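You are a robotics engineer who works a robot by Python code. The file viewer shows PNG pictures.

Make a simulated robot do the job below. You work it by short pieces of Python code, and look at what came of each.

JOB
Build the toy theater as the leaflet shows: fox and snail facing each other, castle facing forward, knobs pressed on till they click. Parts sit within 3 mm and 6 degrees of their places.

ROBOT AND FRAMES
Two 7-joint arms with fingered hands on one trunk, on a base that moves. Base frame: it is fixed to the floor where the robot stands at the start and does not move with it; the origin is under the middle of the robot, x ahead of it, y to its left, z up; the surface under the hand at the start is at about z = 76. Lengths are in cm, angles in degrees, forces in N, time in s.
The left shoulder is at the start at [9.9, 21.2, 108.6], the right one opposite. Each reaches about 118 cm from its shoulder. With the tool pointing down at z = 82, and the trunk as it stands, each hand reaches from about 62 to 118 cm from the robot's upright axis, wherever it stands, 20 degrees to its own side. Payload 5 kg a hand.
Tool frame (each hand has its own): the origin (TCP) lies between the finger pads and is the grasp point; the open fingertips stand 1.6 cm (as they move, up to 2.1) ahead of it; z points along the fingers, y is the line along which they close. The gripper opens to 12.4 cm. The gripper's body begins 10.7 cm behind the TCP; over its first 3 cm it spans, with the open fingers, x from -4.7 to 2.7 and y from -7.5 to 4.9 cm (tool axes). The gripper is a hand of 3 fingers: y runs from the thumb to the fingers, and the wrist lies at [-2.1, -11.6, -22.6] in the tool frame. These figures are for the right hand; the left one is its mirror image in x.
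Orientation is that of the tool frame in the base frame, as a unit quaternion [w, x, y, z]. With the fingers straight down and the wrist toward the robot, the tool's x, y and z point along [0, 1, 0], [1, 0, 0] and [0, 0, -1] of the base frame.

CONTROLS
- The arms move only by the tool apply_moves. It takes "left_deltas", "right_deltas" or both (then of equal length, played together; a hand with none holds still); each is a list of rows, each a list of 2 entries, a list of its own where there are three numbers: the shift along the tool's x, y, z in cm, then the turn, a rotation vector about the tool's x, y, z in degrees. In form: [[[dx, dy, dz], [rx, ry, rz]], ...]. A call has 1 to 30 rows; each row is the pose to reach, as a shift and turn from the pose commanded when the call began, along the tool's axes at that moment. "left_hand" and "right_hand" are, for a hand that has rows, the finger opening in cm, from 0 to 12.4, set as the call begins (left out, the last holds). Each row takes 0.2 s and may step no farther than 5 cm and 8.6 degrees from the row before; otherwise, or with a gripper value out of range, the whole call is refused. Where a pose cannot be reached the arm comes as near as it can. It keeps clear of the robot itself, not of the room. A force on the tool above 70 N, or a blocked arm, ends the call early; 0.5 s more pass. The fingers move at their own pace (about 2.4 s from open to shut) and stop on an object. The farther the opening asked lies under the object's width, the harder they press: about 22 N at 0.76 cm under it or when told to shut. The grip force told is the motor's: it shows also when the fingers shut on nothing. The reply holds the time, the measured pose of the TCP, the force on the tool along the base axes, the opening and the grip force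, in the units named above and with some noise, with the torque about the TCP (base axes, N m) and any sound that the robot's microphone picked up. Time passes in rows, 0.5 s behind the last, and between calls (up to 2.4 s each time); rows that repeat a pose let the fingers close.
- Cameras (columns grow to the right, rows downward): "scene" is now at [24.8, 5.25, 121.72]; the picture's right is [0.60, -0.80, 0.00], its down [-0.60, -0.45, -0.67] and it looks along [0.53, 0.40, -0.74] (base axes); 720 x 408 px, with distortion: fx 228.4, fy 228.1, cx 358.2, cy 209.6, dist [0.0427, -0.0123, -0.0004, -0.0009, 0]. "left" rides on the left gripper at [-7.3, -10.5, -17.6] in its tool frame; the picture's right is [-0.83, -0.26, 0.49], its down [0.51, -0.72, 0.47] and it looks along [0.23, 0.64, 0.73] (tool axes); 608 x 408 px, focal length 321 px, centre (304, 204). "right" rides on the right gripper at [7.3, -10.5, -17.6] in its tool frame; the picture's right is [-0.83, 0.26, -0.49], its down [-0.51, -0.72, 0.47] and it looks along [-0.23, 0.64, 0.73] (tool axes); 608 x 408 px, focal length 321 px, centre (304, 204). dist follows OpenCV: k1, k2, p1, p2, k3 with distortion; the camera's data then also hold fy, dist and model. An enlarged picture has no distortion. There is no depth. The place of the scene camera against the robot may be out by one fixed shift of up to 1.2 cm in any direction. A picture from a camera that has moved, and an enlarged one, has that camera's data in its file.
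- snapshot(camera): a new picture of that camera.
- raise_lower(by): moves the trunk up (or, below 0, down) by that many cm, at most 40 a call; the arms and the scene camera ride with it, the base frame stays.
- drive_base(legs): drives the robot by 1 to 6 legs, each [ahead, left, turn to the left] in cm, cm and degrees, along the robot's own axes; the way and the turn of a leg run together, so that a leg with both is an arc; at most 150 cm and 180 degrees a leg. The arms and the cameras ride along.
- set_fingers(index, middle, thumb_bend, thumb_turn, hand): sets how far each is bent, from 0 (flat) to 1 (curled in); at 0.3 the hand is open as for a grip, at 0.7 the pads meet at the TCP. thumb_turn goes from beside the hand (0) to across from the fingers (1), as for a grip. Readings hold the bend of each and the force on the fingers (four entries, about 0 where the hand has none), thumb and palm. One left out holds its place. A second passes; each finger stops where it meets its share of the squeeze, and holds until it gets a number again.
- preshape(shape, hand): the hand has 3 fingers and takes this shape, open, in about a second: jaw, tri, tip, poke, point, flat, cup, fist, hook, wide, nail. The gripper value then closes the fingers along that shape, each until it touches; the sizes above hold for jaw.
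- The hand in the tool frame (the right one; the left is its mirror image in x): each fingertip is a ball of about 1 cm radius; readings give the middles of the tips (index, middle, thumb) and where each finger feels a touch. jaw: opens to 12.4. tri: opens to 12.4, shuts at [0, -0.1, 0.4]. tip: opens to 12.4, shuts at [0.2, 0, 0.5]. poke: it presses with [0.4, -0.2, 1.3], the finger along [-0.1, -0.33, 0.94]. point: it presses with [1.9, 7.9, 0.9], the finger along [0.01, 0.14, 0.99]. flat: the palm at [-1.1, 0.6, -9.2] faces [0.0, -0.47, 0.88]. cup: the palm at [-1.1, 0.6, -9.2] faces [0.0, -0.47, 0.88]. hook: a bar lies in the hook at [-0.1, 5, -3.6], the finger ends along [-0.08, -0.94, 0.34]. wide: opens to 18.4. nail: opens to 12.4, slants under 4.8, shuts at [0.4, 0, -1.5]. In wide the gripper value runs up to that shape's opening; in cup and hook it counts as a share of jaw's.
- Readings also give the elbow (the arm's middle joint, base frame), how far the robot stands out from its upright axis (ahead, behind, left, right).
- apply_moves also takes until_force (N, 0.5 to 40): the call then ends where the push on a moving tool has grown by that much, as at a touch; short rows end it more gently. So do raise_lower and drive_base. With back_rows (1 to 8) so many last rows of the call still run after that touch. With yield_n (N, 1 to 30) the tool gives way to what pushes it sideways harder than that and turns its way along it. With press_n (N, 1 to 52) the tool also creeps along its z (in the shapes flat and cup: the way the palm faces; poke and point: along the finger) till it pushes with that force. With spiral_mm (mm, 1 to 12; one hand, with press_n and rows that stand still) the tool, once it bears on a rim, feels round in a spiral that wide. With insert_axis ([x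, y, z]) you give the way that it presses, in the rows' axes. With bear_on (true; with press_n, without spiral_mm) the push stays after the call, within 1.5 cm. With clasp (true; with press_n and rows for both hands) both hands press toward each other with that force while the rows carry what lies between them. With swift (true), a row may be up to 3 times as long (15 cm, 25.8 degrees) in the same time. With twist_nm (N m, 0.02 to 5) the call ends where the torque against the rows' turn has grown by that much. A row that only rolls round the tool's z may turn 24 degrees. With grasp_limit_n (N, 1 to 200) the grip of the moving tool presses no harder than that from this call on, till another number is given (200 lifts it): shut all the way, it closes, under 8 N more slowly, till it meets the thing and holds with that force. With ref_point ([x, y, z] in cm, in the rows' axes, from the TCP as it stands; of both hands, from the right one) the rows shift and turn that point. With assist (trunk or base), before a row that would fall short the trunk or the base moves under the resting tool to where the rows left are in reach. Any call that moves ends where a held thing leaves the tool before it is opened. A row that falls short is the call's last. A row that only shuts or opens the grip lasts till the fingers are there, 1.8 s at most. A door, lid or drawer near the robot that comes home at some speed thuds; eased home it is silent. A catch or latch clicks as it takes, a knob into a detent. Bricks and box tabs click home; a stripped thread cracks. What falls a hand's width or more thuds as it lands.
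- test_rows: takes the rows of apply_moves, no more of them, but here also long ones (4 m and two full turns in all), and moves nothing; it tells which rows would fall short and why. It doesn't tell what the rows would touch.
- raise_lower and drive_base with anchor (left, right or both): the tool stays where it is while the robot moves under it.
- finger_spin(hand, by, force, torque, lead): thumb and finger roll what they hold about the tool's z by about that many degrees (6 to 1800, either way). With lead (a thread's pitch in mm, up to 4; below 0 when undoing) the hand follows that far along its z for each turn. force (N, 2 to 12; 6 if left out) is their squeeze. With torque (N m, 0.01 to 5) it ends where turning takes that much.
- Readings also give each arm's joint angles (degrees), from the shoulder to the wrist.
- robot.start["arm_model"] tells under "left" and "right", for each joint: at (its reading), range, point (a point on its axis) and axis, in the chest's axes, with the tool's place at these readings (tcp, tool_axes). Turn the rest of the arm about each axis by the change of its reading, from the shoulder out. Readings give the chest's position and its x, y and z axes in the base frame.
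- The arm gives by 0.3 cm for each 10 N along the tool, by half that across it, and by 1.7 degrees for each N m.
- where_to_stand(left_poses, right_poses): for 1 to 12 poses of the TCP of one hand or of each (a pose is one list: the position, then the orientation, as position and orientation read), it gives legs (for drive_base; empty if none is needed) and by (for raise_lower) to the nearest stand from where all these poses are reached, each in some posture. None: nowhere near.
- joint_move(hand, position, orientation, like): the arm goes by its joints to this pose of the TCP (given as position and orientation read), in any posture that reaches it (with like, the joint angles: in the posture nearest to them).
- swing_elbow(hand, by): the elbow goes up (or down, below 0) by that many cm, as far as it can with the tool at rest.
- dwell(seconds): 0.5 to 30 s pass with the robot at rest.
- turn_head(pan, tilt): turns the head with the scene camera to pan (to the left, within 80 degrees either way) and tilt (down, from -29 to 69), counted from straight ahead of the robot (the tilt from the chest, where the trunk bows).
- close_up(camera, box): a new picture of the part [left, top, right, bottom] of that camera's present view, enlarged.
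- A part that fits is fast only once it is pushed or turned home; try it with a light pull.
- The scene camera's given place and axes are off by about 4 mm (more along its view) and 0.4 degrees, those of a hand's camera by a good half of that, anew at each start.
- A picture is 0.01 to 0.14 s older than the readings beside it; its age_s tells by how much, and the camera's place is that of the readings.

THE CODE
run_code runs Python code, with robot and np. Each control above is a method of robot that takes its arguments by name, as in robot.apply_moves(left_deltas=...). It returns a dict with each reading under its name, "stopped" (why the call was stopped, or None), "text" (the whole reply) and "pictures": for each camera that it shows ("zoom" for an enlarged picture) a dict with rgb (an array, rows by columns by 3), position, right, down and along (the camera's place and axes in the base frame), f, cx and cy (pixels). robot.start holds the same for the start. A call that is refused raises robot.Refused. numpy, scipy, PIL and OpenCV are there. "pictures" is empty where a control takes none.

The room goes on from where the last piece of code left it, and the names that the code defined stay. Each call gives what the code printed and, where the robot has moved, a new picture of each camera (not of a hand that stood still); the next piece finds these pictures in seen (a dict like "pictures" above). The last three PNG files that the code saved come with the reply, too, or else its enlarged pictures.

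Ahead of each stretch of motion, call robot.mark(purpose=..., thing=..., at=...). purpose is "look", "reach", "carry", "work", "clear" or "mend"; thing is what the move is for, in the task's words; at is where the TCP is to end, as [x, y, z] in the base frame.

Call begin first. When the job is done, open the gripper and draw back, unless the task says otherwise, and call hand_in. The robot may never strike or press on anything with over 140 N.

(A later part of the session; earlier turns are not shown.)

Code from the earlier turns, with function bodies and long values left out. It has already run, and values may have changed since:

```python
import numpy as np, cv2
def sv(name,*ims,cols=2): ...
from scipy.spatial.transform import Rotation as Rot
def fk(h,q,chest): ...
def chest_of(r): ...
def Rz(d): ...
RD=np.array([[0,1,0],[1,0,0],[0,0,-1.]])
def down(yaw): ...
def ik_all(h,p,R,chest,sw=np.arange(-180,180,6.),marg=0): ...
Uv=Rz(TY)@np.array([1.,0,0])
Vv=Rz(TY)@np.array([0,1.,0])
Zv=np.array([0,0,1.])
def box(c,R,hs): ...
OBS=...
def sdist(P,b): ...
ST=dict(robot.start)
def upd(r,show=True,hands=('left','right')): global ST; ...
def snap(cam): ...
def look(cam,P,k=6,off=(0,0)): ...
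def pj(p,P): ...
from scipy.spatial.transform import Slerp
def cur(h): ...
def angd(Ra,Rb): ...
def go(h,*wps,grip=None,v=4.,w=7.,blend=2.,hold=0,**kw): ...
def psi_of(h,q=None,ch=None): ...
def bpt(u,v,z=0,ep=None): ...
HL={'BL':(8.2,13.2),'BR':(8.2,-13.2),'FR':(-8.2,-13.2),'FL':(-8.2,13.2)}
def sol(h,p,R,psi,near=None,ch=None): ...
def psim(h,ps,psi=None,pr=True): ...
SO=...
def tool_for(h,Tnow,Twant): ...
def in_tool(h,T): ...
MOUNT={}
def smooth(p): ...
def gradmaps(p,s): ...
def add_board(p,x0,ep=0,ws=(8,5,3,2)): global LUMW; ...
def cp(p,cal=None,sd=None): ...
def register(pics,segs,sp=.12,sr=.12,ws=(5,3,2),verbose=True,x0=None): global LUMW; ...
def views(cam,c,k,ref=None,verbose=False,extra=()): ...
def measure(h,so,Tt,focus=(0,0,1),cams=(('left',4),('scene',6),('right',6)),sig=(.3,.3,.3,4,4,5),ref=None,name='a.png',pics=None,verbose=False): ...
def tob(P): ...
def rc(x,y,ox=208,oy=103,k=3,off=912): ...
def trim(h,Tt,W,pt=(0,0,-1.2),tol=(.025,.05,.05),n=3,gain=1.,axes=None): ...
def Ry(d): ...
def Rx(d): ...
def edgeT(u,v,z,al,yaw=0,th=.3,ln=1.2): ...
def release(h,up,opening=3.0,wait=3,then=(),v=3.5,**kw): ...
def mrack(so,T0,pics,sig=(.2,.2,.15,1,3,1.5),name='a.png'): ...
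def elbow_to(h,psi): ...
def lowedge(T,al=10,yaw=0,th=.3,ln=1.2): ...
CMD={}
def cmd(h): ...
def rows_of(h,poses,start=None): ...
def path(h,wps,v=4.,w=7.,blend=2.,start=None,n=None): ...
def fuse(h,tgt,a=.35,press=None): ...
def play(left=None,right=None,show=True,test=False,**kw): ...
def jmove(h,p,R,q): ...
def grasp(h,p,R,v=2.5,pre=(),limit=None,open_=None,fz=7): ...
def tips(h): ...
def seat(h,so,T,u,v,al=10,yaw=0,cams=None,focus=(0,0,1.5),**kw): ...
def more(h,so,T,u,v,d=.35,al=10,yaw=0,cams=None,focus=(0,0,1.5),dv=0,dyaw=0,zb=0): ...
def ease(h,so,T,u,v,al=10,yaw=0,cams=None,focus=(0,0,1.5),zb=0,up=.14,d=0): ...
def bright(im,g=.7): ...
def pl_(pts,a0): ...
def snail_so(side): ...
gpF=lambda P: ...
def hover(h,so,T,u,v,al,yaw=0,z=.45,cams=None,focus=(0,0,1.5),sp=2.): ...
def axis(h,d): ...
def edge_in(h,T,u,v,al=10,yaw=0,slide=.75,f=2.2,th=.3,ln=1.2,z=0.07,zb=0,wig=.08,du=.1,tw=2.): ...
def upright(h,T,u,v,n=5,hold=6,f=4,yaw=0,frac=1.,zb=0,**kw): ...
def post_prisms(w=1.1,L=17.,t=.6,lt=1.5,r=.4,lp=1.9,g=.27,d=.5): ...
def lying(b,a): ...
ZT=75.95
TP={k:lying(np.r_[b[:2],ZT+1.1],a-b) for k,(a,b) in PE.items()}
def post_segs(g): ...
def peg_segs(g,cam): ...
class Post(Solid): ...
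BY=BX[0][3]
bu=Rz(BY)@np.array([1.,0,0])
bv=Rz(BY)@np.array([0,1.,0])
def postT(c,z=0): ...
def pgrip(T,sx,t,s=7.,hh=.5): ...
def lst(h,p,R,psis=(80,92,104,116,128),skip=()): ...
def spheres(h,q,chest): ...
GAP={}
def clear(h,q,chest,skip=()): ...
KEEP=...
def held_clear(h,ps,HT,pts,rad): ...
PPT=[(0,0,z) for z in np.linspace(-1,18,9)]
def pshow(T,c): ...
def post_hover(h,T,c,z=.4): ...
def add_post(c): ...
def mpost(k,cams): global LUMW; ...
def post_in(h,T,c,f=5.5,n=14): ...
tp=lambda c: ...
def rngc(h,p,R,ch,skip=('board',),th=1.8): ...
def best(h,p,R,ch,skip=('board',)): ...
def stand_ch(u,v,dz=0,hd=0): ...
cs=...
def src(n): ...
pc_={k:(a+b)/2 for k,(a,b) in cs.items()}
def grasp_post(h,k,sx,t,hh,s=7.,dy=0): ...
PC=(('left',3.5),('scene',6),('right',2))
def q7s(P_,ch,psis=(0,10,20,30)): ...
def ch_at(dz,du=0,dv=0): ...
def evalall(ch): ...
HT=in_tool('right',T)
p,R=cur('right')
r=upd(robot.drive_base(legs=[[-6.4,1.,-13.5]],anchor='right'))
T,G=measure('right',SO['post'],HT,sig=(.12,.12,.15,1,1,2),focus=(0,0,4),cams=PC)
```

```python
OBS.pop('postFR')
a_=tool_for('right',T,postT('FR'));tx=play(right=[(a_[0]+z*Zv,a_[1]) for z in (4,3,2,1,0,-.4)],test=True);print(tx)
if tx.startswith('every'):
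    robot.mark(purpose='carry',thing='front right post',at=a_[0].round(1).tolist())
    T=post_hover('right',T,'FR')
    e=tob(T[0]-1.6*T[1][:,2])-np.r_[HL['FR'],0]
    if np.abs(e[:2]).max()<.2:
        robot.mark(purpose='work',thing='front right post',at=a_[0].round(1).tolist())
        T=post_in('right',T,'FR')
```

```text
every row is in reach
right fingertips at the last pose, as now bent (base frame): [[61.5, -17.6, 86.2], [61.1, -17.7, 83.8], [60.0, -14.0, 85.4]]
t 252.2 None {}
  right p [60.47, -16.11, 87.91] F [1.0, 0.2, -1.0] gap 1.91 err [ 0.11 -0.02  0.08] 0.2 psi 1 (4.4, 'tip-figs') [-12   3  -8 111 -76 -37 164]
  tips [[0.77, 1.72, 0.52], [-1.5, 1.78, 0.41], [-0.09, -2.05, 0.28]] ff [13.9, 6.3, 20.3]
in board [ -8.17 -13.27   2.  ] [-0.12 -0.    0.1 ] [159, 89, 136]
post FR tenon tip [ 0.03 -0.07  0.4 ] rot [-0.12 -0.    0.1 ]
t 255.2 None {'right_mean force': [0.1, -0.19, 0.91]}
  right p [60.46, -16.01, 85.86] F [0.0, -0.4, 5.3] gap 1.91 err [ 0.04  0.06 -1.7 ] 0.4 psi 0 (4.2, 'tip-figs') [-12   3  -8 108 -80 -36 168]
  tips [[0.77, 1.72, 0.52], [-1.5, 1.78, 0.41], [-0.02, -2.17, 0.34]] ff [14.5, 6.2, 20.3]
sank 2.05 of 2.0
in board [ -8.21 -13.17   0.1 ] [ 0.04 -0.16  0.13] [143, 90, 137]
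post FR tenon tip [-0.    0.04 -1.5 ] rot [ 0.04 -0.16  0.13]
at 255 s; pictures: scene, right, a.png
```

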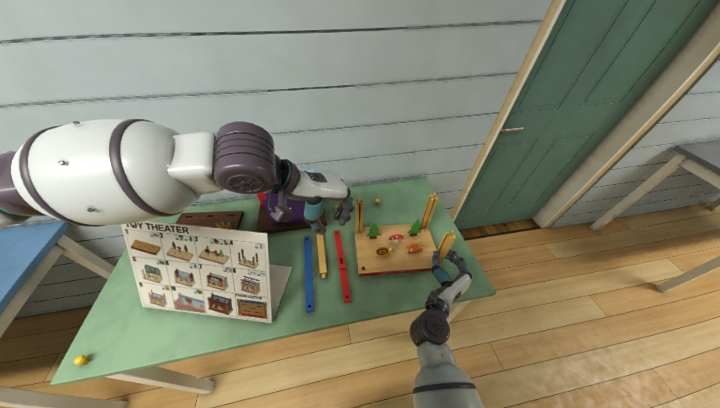

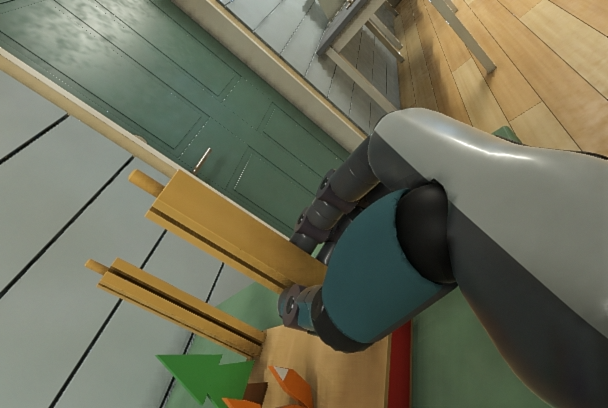

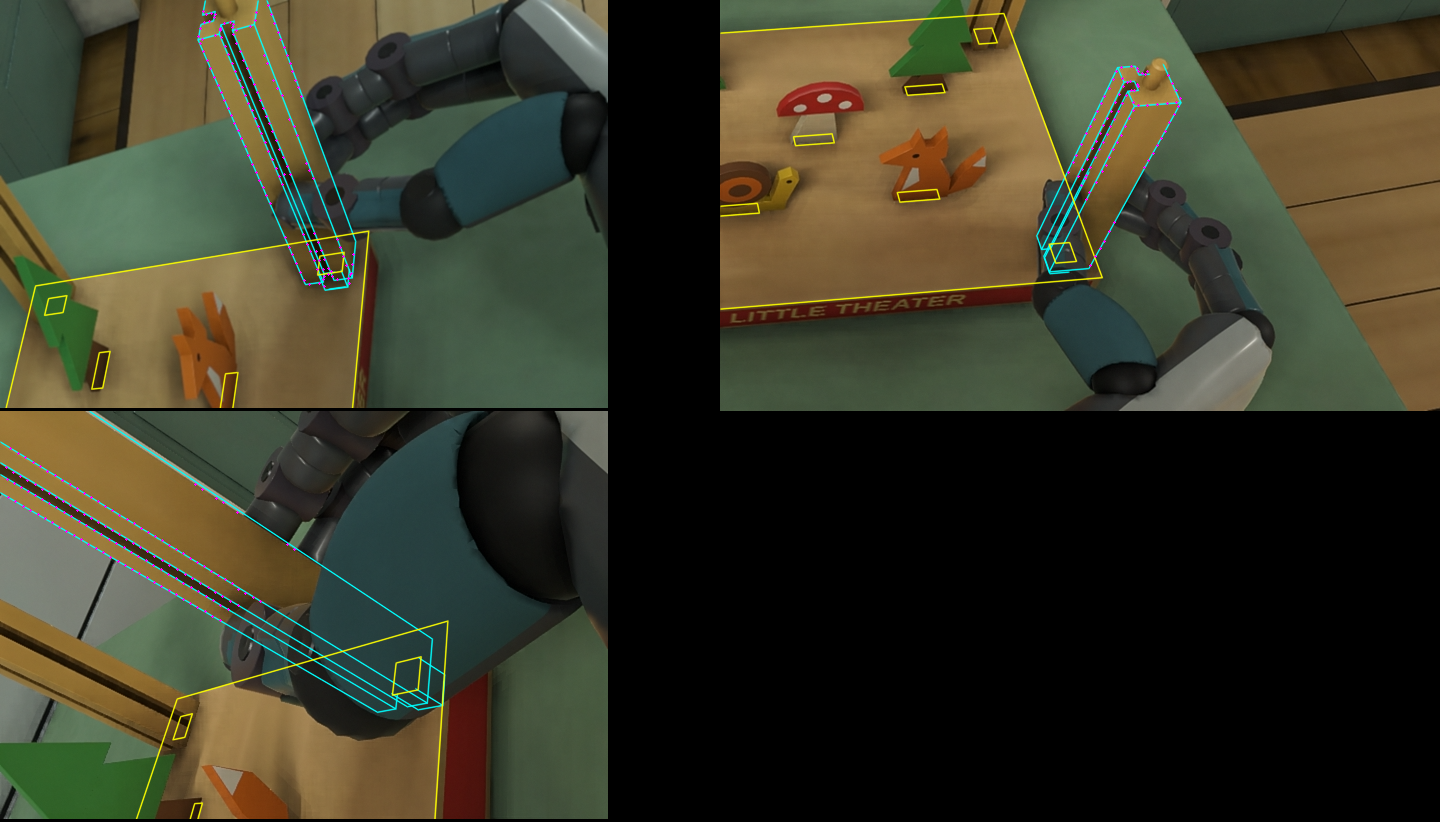

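```python
add_post('FR')
HMASK={'right':np.array([(268,300),(288,225),(322,165),(365,132),(382,104),(432,104),(620,160),(620,420),(515,420),(450,305),(400,325),(350,358),(272,338)],np.float32)}
HMASK['left']=HMASK['right']*[-1,1]+[608,0];HMASK['left']=HMASK['left'].astype(np.float32)
def campix(h,p,R,P):
    M=R@MOUNT[h][1];d=(np.atleast_2d(P)-(p+R@MOUNT[h][0]))@M;return d[:,:2]/np.maximum(d[:,2:],1e-3)*321+[304,204],d[:,2]
def vismarg(h,p,R,P):
    uv,z=campix(h,p,R,P);m=np.minimum(np.minimum(uv[:,0],608-uv[:,0]),np.minimum(uv[:,1],408-uv[:,1]))
    return np.minimum(m,[-cv2.pointPolygonTest(HMASK[h],(float(np.clip(a,-1e4,1e4)),float(np.clip(b,-1e4,1e4))),True) for a,b in uv]),z
tops=np.array([bpt(*HL[c],17.5) for c in HL]);tg=np.vstack([tops,bpt(*HL['FL'],0),bpt(*HL['FR'],0),bpt(*HL['BL'],0)])
rs=np.random.RandomState(0);res=[];chn=chest_of(ST);GAP['right']=3.6;q0=np.array(ST['right_joint angles'])
for i in range(6000):
    p=bpt(rs.uniform(-16,6),rs.uniform(-34,-23),rs.uniform(8,28));R=Rz(BY+rs.uniform(20,120))@Ry(-rs.uniform(0,60))@Rx(rs.uniform(-50,50))@RD
    m,z=vismarg('right',p,R,tg)
    if m.min()<15: continue
    cam=tob(p+R@MOUNT['right'][0])
    if cam[2]<27: continue
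    res.append((z[:4].mean()-.05*min(m.min(),40)+.25*abs(cam[0]),p,R,cam,m.min()))
res.sort(key=lambda x:x[0]);n=0;cand=[]
for sc,p,R,cam,m in res[:200]:
    s=[(psi,q) for psi,q in ik_all('right',p,R,chn,sw=np.array([20,35,50,65.]),marg=12) if q[1]<90 and q[5]<0]
    if len(s)>=2: print(round(sc,1),tob(p).round(1),cam.round(1),int(m),round(angd(R,cur('right')[1])),[(int(a),np.round(b).astype(int).tolist()) for a,b in s[:2]],clear('right',s[0][1],chn));n+=1;cand.append((p,R))
    if n>9: break
```

```text
32.2 [  4.7 -24.9  11. ] [  1.6 -38.1  27.9] 36 133 [(35, [59, 27, -20, 30, 88, -100, -47]), (50, [61, 30, -35, 30, 102, -96, -47])] (7.3, 'tip-postBR')
33.4 [  0.3 -25.   15.5] [ -8.7 -33.5  33.3] 34 135 [(20, [38, 25, 5, 75, 70, -101, -41]), (35, [38, 34, -7, 75, 82, -91, -39])] (8.6, 'tip-postBR')
33.6 [  3.  -25.9  11.3] [ -4.1 -38.4  27.5] 50 137 [(35, [49, 31, -14, 49, 90, -97, -56]), (50, [52, 36, -29, 49, 103, -90, -56])] (8.4, 'tip-postBR')
33.7 [  5.7 -24.   13.8] [  2.7 -37.5  30.5] 47 134 [(35, [61, 27, -21, 32, 89, -102, -46]), (50, [63, 30, -36, 32, 104, -97, -46])] (6.4, 'tip-postBR')
35.1 [  4.9 -23.8  14.9] [  1.1 -38.2  30.7] 34 133 [(35, [57, 28, -19, 37, 93, -102, -44]), (50, [60, 32, -34, 37, 108, -97, -45])] (6.2, 'tip-postBR')
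36.0 [  0.7 -23.   14. ] [ -3.3 -37.3  29.8] 26 134 [(35, [48, 30, -14, 51, 94, -102, -42]), (50, [51, 36, -29, 51, 107, -95, -43])] (6.7, 'tip-postBR')
36.3 [  0.6 -24.5  14.8] [ -1.3 -37.1  32.4] 19 148 [(50, [57, 35, -33, 48, 99, -103, -50]), (65, [62, 39, -50, 48, 112, -96, -52])] (8.0, 'tip-postBR')
36.5 [  2.6 -25.3  19.6] [-11.2 -34.4  33.6] 27 138 [(20, [37, 26, 7, 80, 76, -94, -56]), (35, [36, 36, -5, 80, 88, -84, -54])] (8.1, 'tip-postBR')
36.7 [  2.2 -24.9  17.6] [ -4.2 -37.4  34. ] 21 121 [(20, [44, 26, 4, 61, 80, -101, -26]), (35, [44, 34, -10, 61, 93, -93, -26])] (8.1, 'tip-postBR')
36.9 [  4.5 -25.1  26.8] [ -9.  -32.   42.4] 24 140 [(20, [42, 27, 4, 84, 70, -97, -46]), (35, [43, 37, -8, 84, 81, -87, -43])] (10.8, 'tip-postBR')
at 255 s; pictures: none, as the robot has not moved
```

```python
res=[];p0,R0=cur('right')
tg=np.vstack([tops,bpt(*HL['FL'],0),bpt(*HL['BL'],0)])
for i in range(12000):
    p=bpt(rs.uniform(-20,-9),rs.uniform(-30,-17),rs.uniform(10,28));R=Rot.from_rotvec(np.radians(rs.uniform(-60,60,3))).as_matrix()@R0
    m,z=vismarg('right',p,R,tg)
    if m.min()<20: continue
    cam=tob(p+R@MOUNT['right'][0])
    if cam[2]<27: continue
    res.append((z[:4].mean()-.05*min(m.min(),40)+.15*angd(R,R0)+.3*np.linalg.norm(p-p0),p,R,cam,m.min()))
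res.sort(key=lambda x:x[0]);n=0;cand=[]
for sc,p,R,cam,m in res[:300]:
    s=[(psi,q) for psi,q in ik_all('right',p,R,chn,sw=np.array([5,20,35,50.]),marg=10) if q[1]<90 and q[5]<0]
    if len(s)>=2: print(round(sc,1),tob(p).round(1),cam.round(1),int(m),round(angd(R,R0)),[(int(a),np.round(b).astype(int).tolist()) for a,b in s[:2]],clear('right',s[0][1],chn));n+=1;cand.append((p,R))
    if n>7: break
```

```text
48.9 [-16.5 -17.3  16.2] [-17.3 -32.8  31.3] 33 91 [(20, [6, 18, 24, 111, 68, -104, 81]), (35, [2, 29, 16, 111, 77, -92, 85])] (5.7, 'tip-postFR')
54.5 [-18.8 -20.8  23.1] [-21.9 -30.5  42.3] 38 79 [(35, [1, 32, 23, 122, 69, -94, 76]), (50, [-5, 44, 19, 122, 75, -81, 80])] (9.8, 'tip-postFR')
55.0 [-19.9 -18.6  19.1] [-26.9 -31.2  35.3] 21 75 [(5, [5, 3, 39, 121, 60, -104, 62]), (20, [-2, 14, 32, 121, 67, -92, 68])] (8.9, 'tip-postFR')
55.1 [-18.9 -21.2  23.7] [-19.9 -31.2  42.9] 25 83 [(35, [4, 34, 22, 121, 70, -100, 81]), (50, [-1, 46, 17, 121, 77, -87, 85])] (10.4, 'tip-postFR')
59.0 [-19.6 -18.9  26.1] [-21.3 -31.4  43.8] 38 84 [(35, [2, 33, 23, 123, 76, -98, 86]), (50, [-4, 45, 19, 123, 83, -84, 89])] (10.2, 'tip-postFR')
59.8 [-19.9 -23.1  26.8] [-22.7 -32.4  46.3] 54 80 [(35, [3, 35, 26, 122, 73, -99, 75]), (50, [-4, 47, 23, 122, 79, -86, 78])] (13.3, 'tip-postFR')
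at 255 s; pictures: none, as the robot has not moved
```

```python
pO,RO=cand[0];pO=pO-.5*bu-2*bv+.5*Zv;print(vismarg('right',pO,RO,tg))
p,R=cmd('right')
pr=[(p,R)]*3+path('right',[(p-4*bu+2*Zv,R,1.8),(p-7*bu-2*bv+5*Zv,Slerp([0,1],Rot.from_matrix([R,RO]))(.15).as_matrix()),(pO,RO)],v=3,blend=2)
GAP['right']=3.8;o_=psim('right',pr[5:]);print([(int(x[0]),x[2][0]) for x in o_[::2] if x])
gL=pgrip(TP['P3'],-1,26,s=15,hh=.85);GAP['left']=3.6
pl_=path('left',[(gL[0]+[-6,-4,25],down(55)),(gL[0]+14*Zv,gL[1])]);o_=psim('left',pl_);print([None if x is None else (int(x[0]),x[2][0],x[2][1]) for x in o_[::2]])
print(len(pr),len(pl_),play(left=pl_,right=pr,test=True))
```

```text
(array([ 59.79,  50.32,  95.14,  33.26,  37.06, 117.57]), array([43.88, 28.34, 25.63, 41.16, 55.01, 57.73]))
unreach 0 min (1.6, 'tip-postFR') psi [0, 16, 34, 42, 44, 44] end q [ -0.  37.  14. 110.  83. -86.  85.] marg 6
[(0, 1.6), (8, 4.4), (24, 5.8), (34, 6.0), (40, 6.2), (44, 6.5), (44, 6.8), (44, 7.1)]
unreach 0 min (5.4, 'fing-pan_pur1') psi [85, 85, 85, 85, 85, 85, 91, 97, 101] end q [  88.   26. -105.   73.   90. -113.  145.] marg 1
[(85, 16.2, 'tip-leaf'), (85, 15.5, 'tip-leaf'), (85, 14.8, 'tip-leaf'), (85, 14.2, 'fing-leaf'), (85, 13.3, 'fing-leaf'), (85, 12.6, 'fing-leaf'), (85, 12.2, 'fing-leaf'), (85, 12.0, 'fing-leaf'), (87, 12.0, 'fing-postBL'), (91, 10.8, 'fing-postBL'), (95, 9.6, 'fing-pan_pur1'), (99, 6.7, 'fing-pan_pur1'), (101, 5.4, 'fing-pan_pur1')]
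21 25 every row is in reach
left fingertips at the last pose, as now bent (base frame): [[61.3, 31.4, 91.1], [59.3, 30.7, 92.2], [62.8, 26.4, 91.7]]
right fingertips at the last pose, as now bent (base frame): [[55.9, -23.8, 94.1], [53.8, -24.3, 93.2], [53.7, -23.7, 97.3]]
at 255 s; pictures: scene
```

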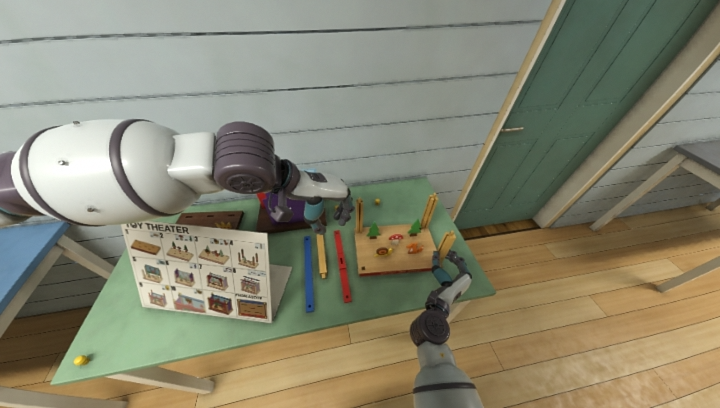

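```python
robot.mark(purpose='clear',thing='front right post',at=pO.round(1).tolist())
play(right=pr,right_hand=4.2)
robot.mark(purpose='reach',thing='front left post',at=gL[0].round(1).tolist())
play(left=pl_,left_hand=3.7);GAP.clear()
```

```text
t 261.8 None {}
  right p [54.51, -24.12, 95.53] F [-0.3, -0.6, -0.4] gap 4.24 err [-0.08  0.09 -0.12] 0.3 psi 96 (7.1, 'tip-postFR') [  6  77 -25 110 115 -43  78]
t 267.9 None {}
  left p [61.63, 29.01, 91.78] F [-0.9, 0.4, -0.3] gap 3.69 err [-0.14  0.11 -0.22] 0.2 psi 101 (5.3, 'fing-pan_pur1') [  88   26 -104   73   90 -113  145]
at 268 s; pictures: scene, right, left
```

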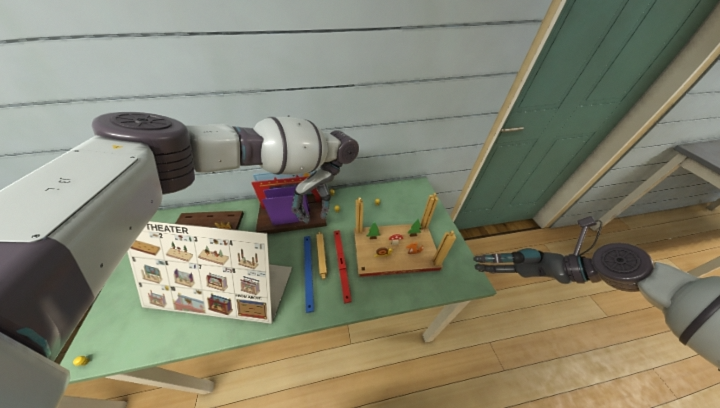

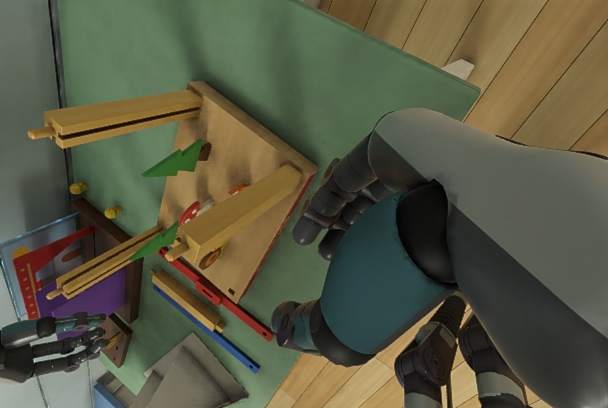

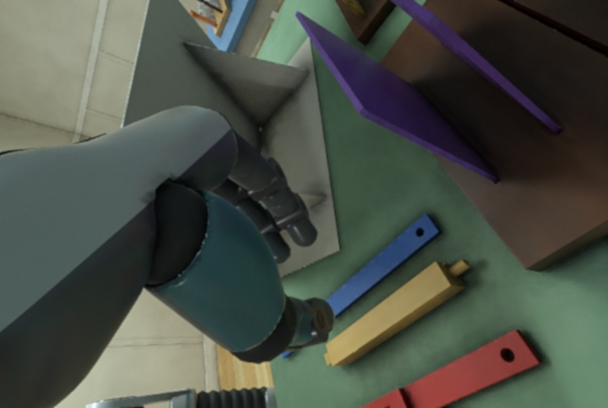

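```python
KEEP['purL']=[look('left',cs['pur1'][1],6),look('left',cs['pur1'][1]-8*Zv,2),look('left',cs['pur1'][1]-15*Zv,6),snap('left')]
KEEP['panS']=[look('scene',pc_['red']-7*Zv,6),look('scene',pc_['red']-7*Zv,4)]
KEEP['panR2']=[look('right',pc_['red']-7*Zv,3)]
mpost('P3',[('scene',6),('left',2.),('right',5)])
def armview(h,p):
    P,r,nm=spheres(h,ST[h+'_joint angles'],chest_of(ST));im=p['rgb'].copy();pc=cp(p)
    for c,rr,n in zip(P,r,nm):
        d=(c-pc['position'])@pc['along']
        if d>5: u,v=pj(pc,c);cv2.circle(im,(int(u),int(v)),int(rr/d*p['f']),(0,255,255),1)
    return im
sv('b.png',armview('left',look('scene',[66,22,108],3)),KEEP['purL'][0],KEEP['purL'][2],KEEP['panS'][0])
```

```text
[47.99 22.83 77.02] [48.09 22.74 77.15] 0.2928636989865281
at 268 s; pictures: a.png, b.png
```

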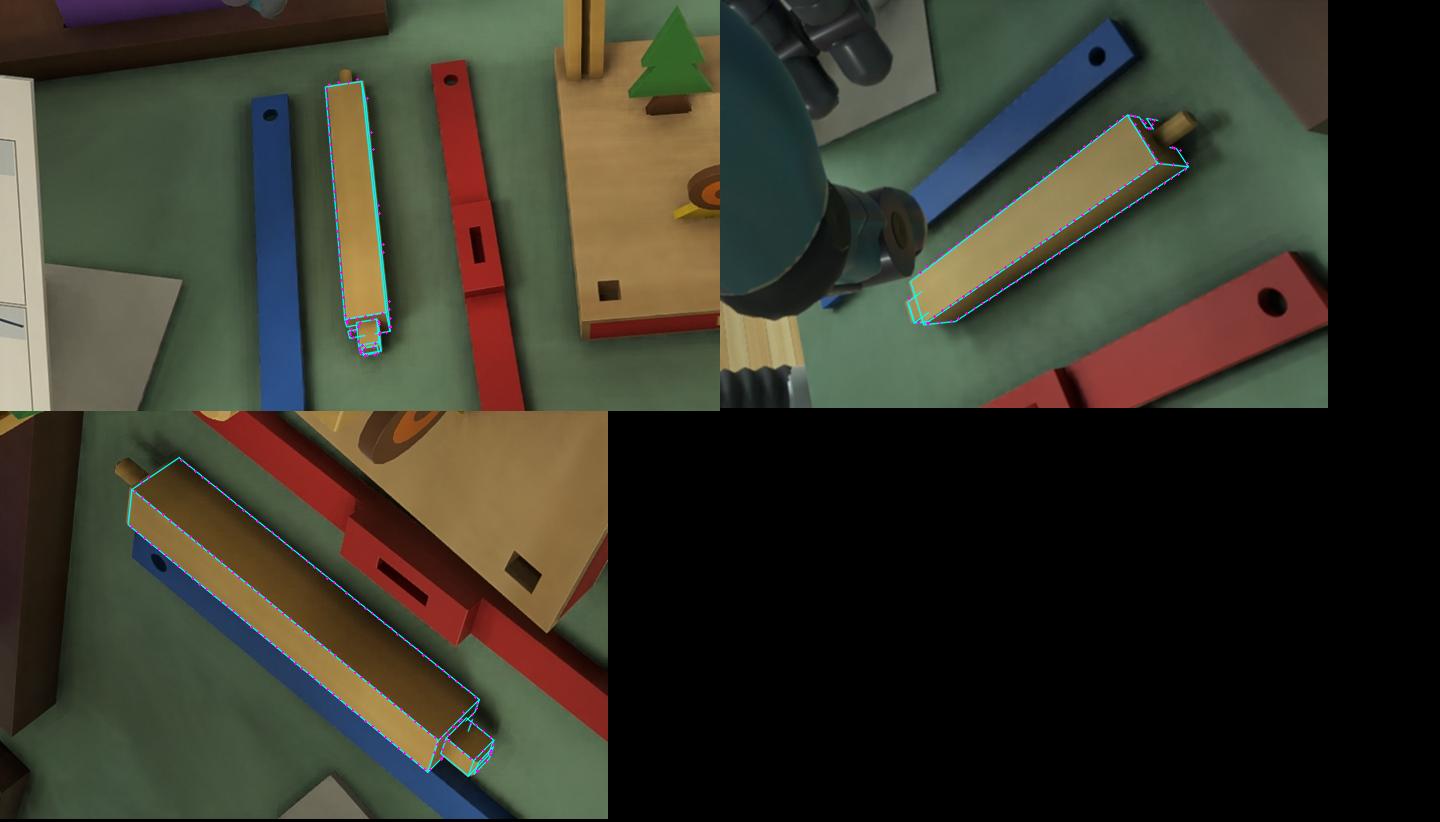

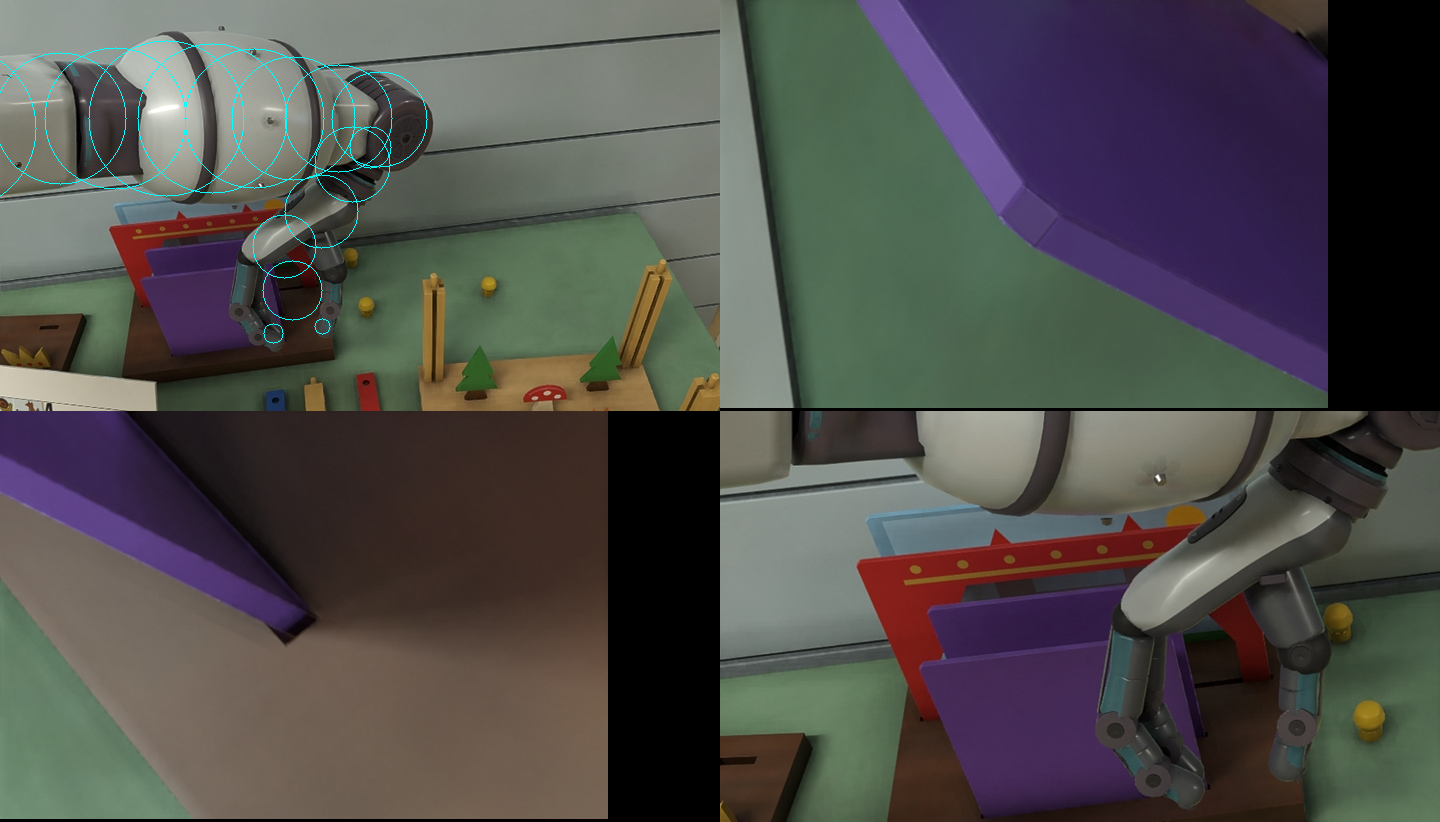

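```python
TP['P3']=(np.r_[48.06,22.72,ZT+1.2],TP['P3'][1])
def pairs(h,q,th=6,skip=()):
    P,r,nm=spheres(h,q,chest_of(ST));o={}
    for k,b in OBS.items():
        if k in skip: continue
        d=sdist(P,b)-r
        for n,x in zip(nm,d):
            if x<th and n!='tip': o[n+'-'+k]=min(o.get(n+'-'+k,99),round(float(x),1))
    return o
OBS['rack']=box(87*Uv+15*Vv+77.1*Zv,Rz(24),[11,14,1.2])
for t,s in ((26,15),(27,15.5),(29,15.3)):
  g=pgrip(TP['P3'],-1,t,s=s,hh=.9)
  for psi in (95,110):
    q=sol('left',*g,psi);print(t,s,psi,np.round(q),pairs('left',q,skip=('P3','table','beamred','beamblue')))
  print('  wrist in board',tob(fk('left',q,chest_of(ST))[2][5]),'axis',fk('left',q,chest_of(ST))[3][5]@Rz(BY))
```

```text
26 15 95 [  75.   21.  -99.   59.   78. -108.  139.] {'fore-postBL': 3.6, 'wrist-postBL': 2.5, 'hand-postBL': 4.1, 'hand-pan_pur1': 3.6, 'fing-pan_pur1': 5.0, 'fing-rack': 3.9}
26 15 110 [  82.   19. -115.   59.   91. -101.  140.] {'fore-postBL': 3.8, 'wrist-postBL': 2.5, 'hand-postBL': 4.1, 'hand-pan_pur1': 3.6, 'fing-pan_pur1': 5.0, 'fing-rack': 3.9}
  wrist in board [15.71 18.13 20.31] axis [-0.81 -0.59 -0.01]
27 15.5 95 [  75.   20.  -99.   56.   78. -109.  138.] {'fore-postBL': 3.9, 'wrist-postBL': 3.2, 'hand-postBL': 4.6, 'hand-pan_pur1': 3.0, 'fing-pan_pur1': 4.5, 'fing-rack': 3.4}
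27 15.5 110 [  82.   18. -115.   56.   92. -102.  138.] {'fore-postBL': 4.1, 'wrist-postBL': 3.2, 'hand-postBL': 4.6, 'hand-pan_pur1': 3.0, 'fing-pan_pur1': 4.5, 'fing-rack': 3.4}
  wrist in board [16.58 18.22 20.16] axis [-0.79 -0.61 -0.02]
29 15.3 95 [  74.   19.  -99.   55.   79. -110.  136.] {'fore-postBL': 4.0, 'wrist-postBL': 3.7, 'hand-postBL': 4.9, 'hand-pan_pur1': 2.9, 'fing-pan_pur1': 4.5, 'fing-rack': 3.4}
29 15.3 110 [  81.   17. -114.   55.   92. -103.  136.] {'fore-postBL': 4.2, 'wrist-postBL': 3.7, 'hand-postBL': 4.9, 'hand-pan_pur1': 2.9, 'fing-pan_pur1': 4.5, 'fing-rack': 3.4}
  wrist in board [17.11 18.27 19.86] axis [-0.77 -0.63 -0.01]
at 268 s; pictures: none, as the robot has not moved
```

```python
gL=pgrip(TP['P3'],-1,27,s=15.4,hh=.9);gL=(gL[0]-.15*gL[1][:,1],gL[1])
go('left',(gL[0]+3*Zv,gL[1]),v=2.2,blend=1.5)
mpost('P3',[('scene',6),('left',2.),('right',5)])
print(pairs('left',ST['left_joint angles']));tips('left')
sv('b.png',look('scene',[66,22,90],4),look('right',[68,18,92],2.5))
```

```text
t 270.3 None {}
  left p [62.05, 28.92, 81.18] F [0.9, 0.6, 0.7] gap 3.69 err [-0.08 -0.06  0.13] 0.2 psi 109 (1.8, 'tip-P3') [  83   20 -113   60   92 -104  140]
[47.99 22.75 77.05] [48.06 22.72 77.15] 0.019013079205969646
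{'fing-table': 5.6, 'fore-postBL': 5.7, 'wrist-postBL': 4.1, 'hand-postBL': 4.5, 'hand-pan_pur1': 3.2, 'fing-pan_pur1': 4.7, 'fing-rack': 5.5, 'fing-beamblue': 5.8, 'fing-P3': 3.3}
  tips [[-0.98, 2.74, 0.5], [1.45, 2.8, 0.53], [-0.07, -2.81, 0.29]] ff [0.0, 0.0, 0.0]
at 270 s; pictures: scene, left, a.png, b.png
```

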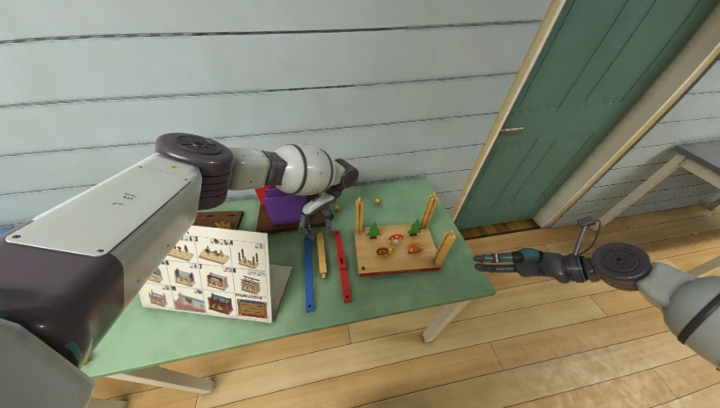

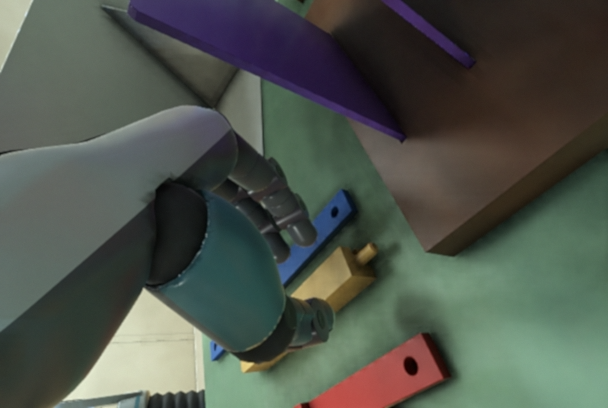

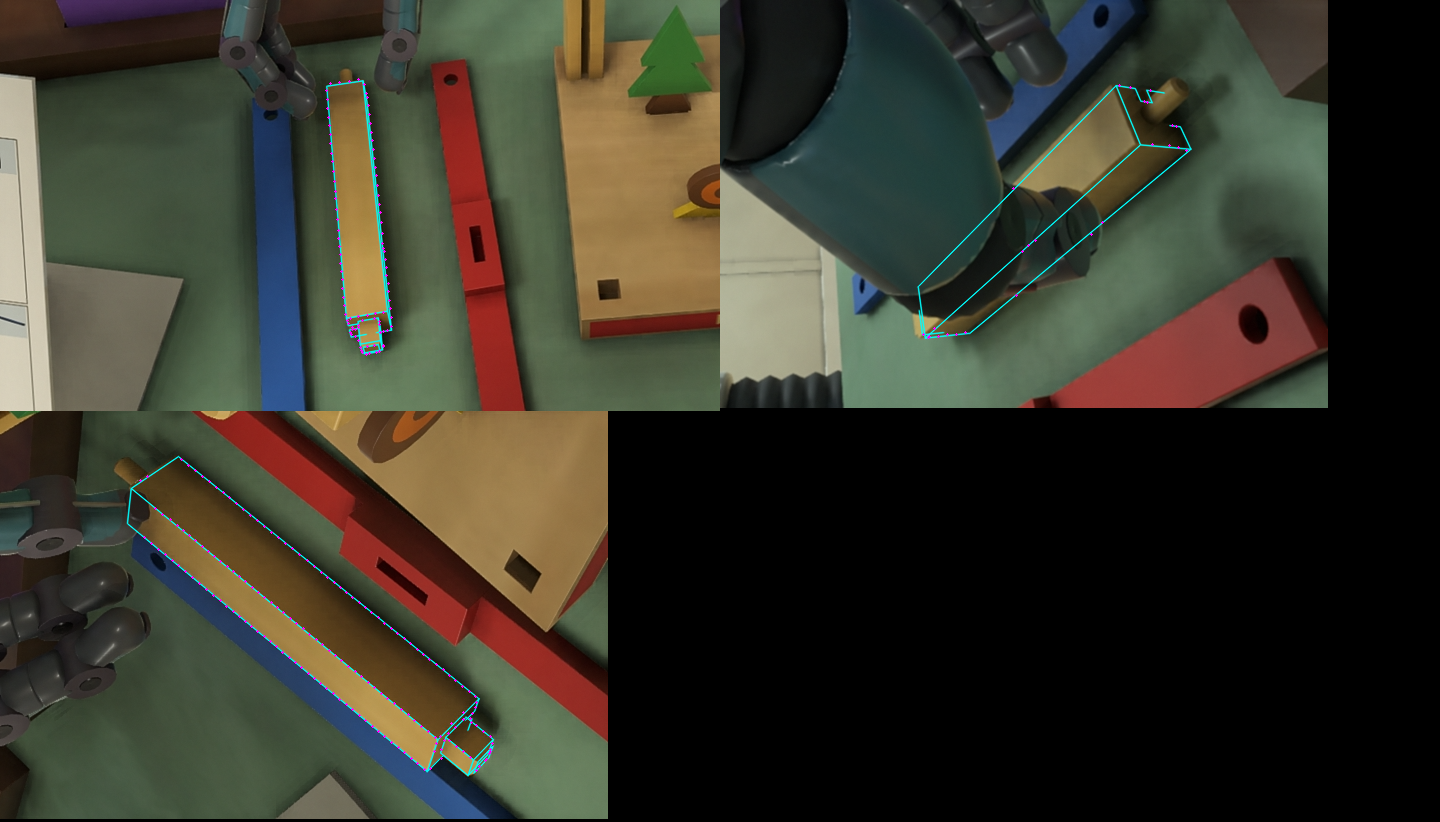

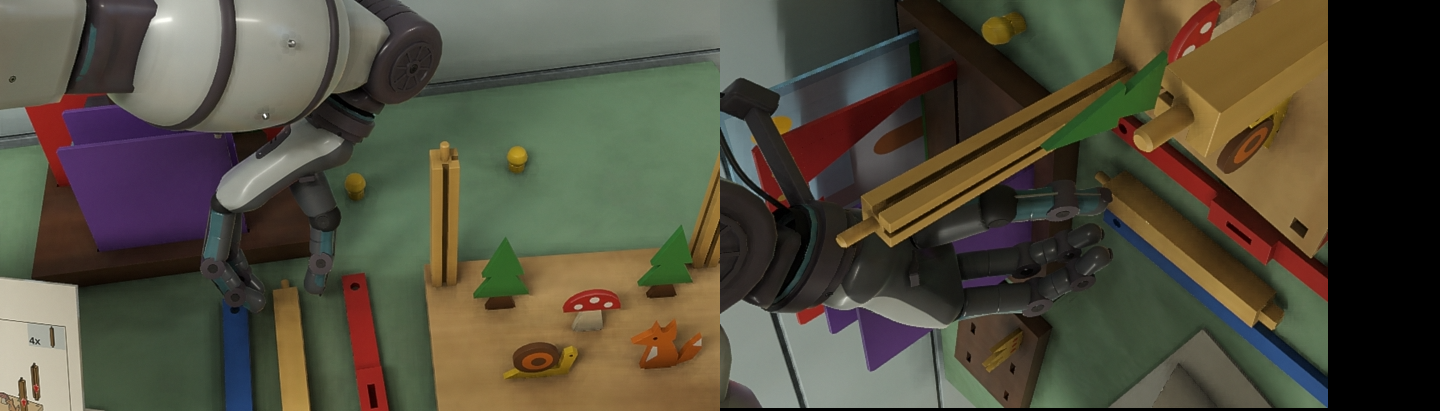

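```python
print(grasp_post('left','P3',-1,27,.95,s=15.4,dy=-.15))
OBS.pop('P3');HT=in_tool('left',TP['P3']);print(HT[0])
p,R=cmd('left');pl=tool_for('left',TP['P3'],postT('FL',1.6+1.6))
sl=Slerp([0,1],Rot.from_matrix([R,pl[1]]))
w=[(p+4*Zv,R,2.),(p+12*Zv-3*Uv,sl(.2).as_matrix()),(pl[0]+2.5*Zv+7*bv+1*bu,sl(.75).as_matrix()),(pl[0]+2*Zv+1*bv,pl[1]),pl+(2.,)]
ps=path('left',w);o_=psim('left',ps);print(len(ps),held_clear('left',ps[2:-3],HT,PPT,1.4))
print([None if x is None else (int(x[0]),x[2][0],x[2][1],np.round(x[1][4:]).astype(int).tolist()) for x in o_[::2]])
print([np.round(tob(pp+RR@(HT[0]+HT[1]@[0,0,-1.6])),1).tolist() for pp,RR in ps[::2]]);print(play(left=ps,test=True))
```

```text
t 272.0 None {}
  left p [62.14, 28.97, 78.15] F [0.2, -0.6, 0.1] gap 3.69 err [ 0.05 -0.03  0.05] 0.2 psi 110 (0.3, 'fing-P3') [  81   18 -114   56   92 -102  138]
  tips [[-0.78, 1.81, 0.5], [1.6, 1.79, 0.5], [0.0, -2.07, 0.23]] ff [7.7, 5.1, 12.3]
 F [0.0, -0.4, -1.0] gap 1.93 gf 16.5 heights [1.42, 2.49, 1.9]
True
[13.29  0.12  7.9 ]
unreach 0 min (1.5, 'tip-beamblue') psi [110, 110, 110, 110, 110, 110, 108, 100] end q [  69.   59. -105.  127.  -29.  -35.  169.] marg 1
23 (3.0, 'board', 17)
[(110, 1.5, 'tip-beamblue', [92, -102, 139]), (110, 3.4, 'hand-pan_pur1', [93, -102, 141]), (110, 5.9, 'hand-pan_pur1', [89, -95, 145]), (110, 8.8, 'fing-pan_pur1', [82, -87, 148]), (110, 9.6, 'hand-leaf', [72, -79, 151]), (110, 8.1, 'hand-leaf', [59, -72, 155]), (110, 7.4, 'hand-leaf', [45, -66, 158]), (110, 7.5, 'hand-leaf', [28, -60, 161]), (110, 8.4, 'hand-leaf', [9, -53, 165]), (108, 8.8, 'hand-leaf', [-11, -45, 169]), (100, 8.1, 'hand-leaf', [-26, -36, 168]), (98, 7.6, 'fore-leaf', [-29, -35, 169])]
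[[-9.9, 27.2, -1.3], [-10.1, 27.5, 1.9], [-11.3, 29.2, 4.3], [-12.3, 30.5, 5.6], [-13.1, 30.3, 5.2], [-13.5, 29.5, 4.8], [-13.5, 28.0, 4.6], [-13.2, 26.0, 4.9], [-12.2, 22.9, 4.8], [-10.0, 18.6, 3.9], [-8.4, 14.4, 3.0], [-8.2, 13.2, 1.6]]
every row is in reach
left fingertips at the last pose, as now bent (base frame): [[54.2, 10.1, 98.0], [53.8, 11.2, 95.9], [50.3, 9.4, 97.4]]
at 274 s; pictures: scene, left
```

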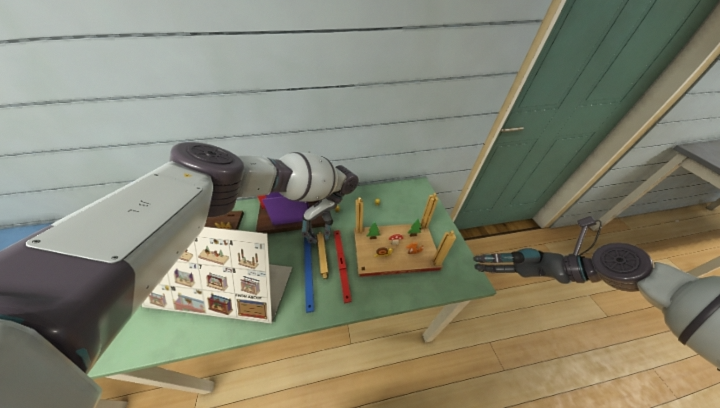

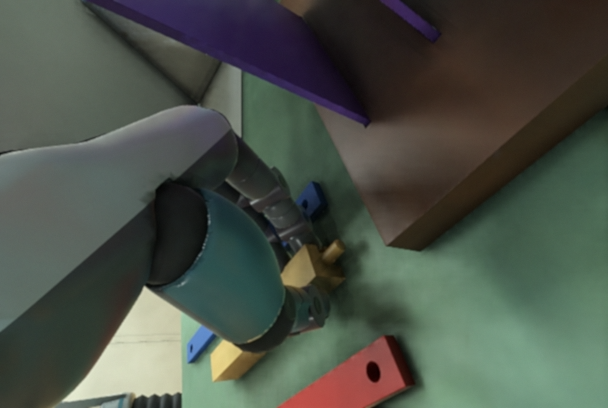

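```python
robot.mark(purpose='carry',thing='front left post',at=(pl[0]-3.2*Zv).round(1).tolist())
play(left=ps[:4]);tips('left');print(ST['left_grasp_force'])
T,G=measure('left',SO['post'],HT,sig=(.3,.3,.2,3,4,6),focus=(0,0,8),cams=(('scene',6),('right',4)))
H2=in_tool('left',T);print(H2[0]-HT[0],Rot.from_matrix(H2[1]@HT[1].T).as_rotvec(degrees=True))
```

```text
t 275.0 None {}
  left p [61.28, 28.94, 84.23] F [-1.0, 0.3, -0.6] gap 1.92 err [-0.07  0.26 -0.05] 0.5 psi 108 (4.3, 'hand-pan_pur1') [  88   25 -113   73   90 -100  143]
  tips [[-0.95, 1.69, 0.42], [1.6, 1.79, 0.5], [0.0, -2.07, 0.23]] ff [13.6, 7.1, 20.0]
22.2
in board [-8.97 28.2   2.61] [-3.53 82.52 -1.07] [111, 133]
[-0.31 -0.31  0.49] [-0.95 -3.17 -0.42]
at 275 s; pictures: scene, left, a.png
```

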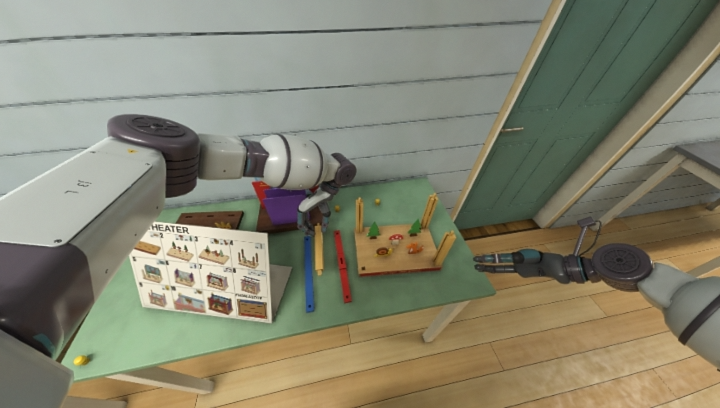

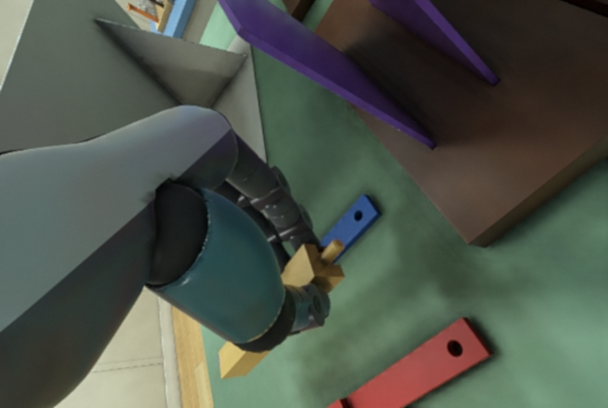

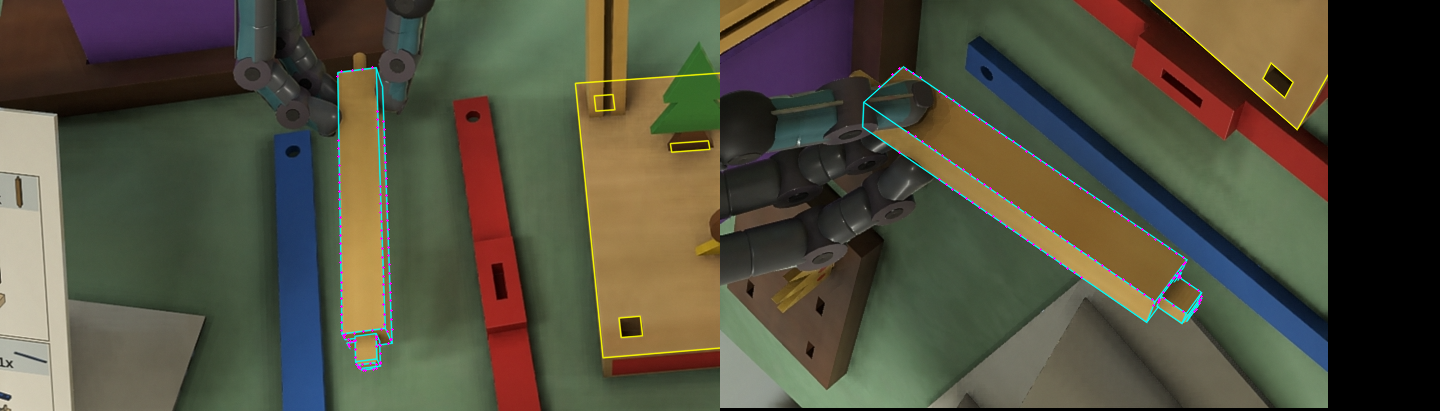

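```python
HT=H2;pl=tool_for('left',T,postT('FL',1.6+1.8));p,R=cmd('left');sl=Slerp([0,1],Rot.from_matrix([R,pl[1]]))
w=[(p+6*Zv-2*Uv,sl(.15).as_matrix()),(pl[0]+2.5*Zv+7*bv+1*bu,sl(.75).as_matrix()),(pl[0]+2*Zv+1*bv,pl[1]),pl+(2.,)]
ps=path('left',w);o_=psim('left',ps);hc=held_clear('left',ps[:-3],HT,PPT,1.4);print(len(ps),hc)
tx=play(left=ps,test=True);print(tx)
if tx.startswith('every') and hc[0]>1.5:
    play(left=ps+[ps[-1]]);tips('left')
    PC=(('scene',6),('right',3),('left',1.5))
    T,G=measure('left',SO['post'],HT,sig=(.4,.4,.2,2,3,3),focus=(0,0,6),cams=PC);pshow(T,'FL')
```

```text
unreach 0 min (4.6, 'hand-pan_pur1') psi [108, 108, 108, 108, 108, 108, 104] end q [  81.   56. -116.  127.  -27.  -38.  171.] marg 1
20 (3.3, 'board', 16)
every row is in reach
left fingertips at the last pose, as now bent (base frame): [[54.6, 9.8, 98.3], [54.3, 11.0, 96.1], [50.8, 9.2, 97.6]]
t 279.5 None {}
  left p [52.48, 10.19, 97.91] F [0.9, -0.5, -0.3] gap 1.93 err [-0.18  0.06  0.13] 0.6 psi 93 (7.8, 'fore-leaf') [ 64  59 -96 127 -17 -34 154]
  tips [[-0.71, 1.64, 0.35], [1.63, 1.77, 0.34], [0.09, -2.12, 0.28]] ff [12.9, 7.8, 19.7]
in board [-8.17 13.44  3.59] [  0.5    0.79 -90.23] [62, 239, 45]
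post FL tenon tip [0.03 0.26 1.99] rot [ 0.82  0.19 -0.23]
at 280 s; pictures: scene, left, a.png
```

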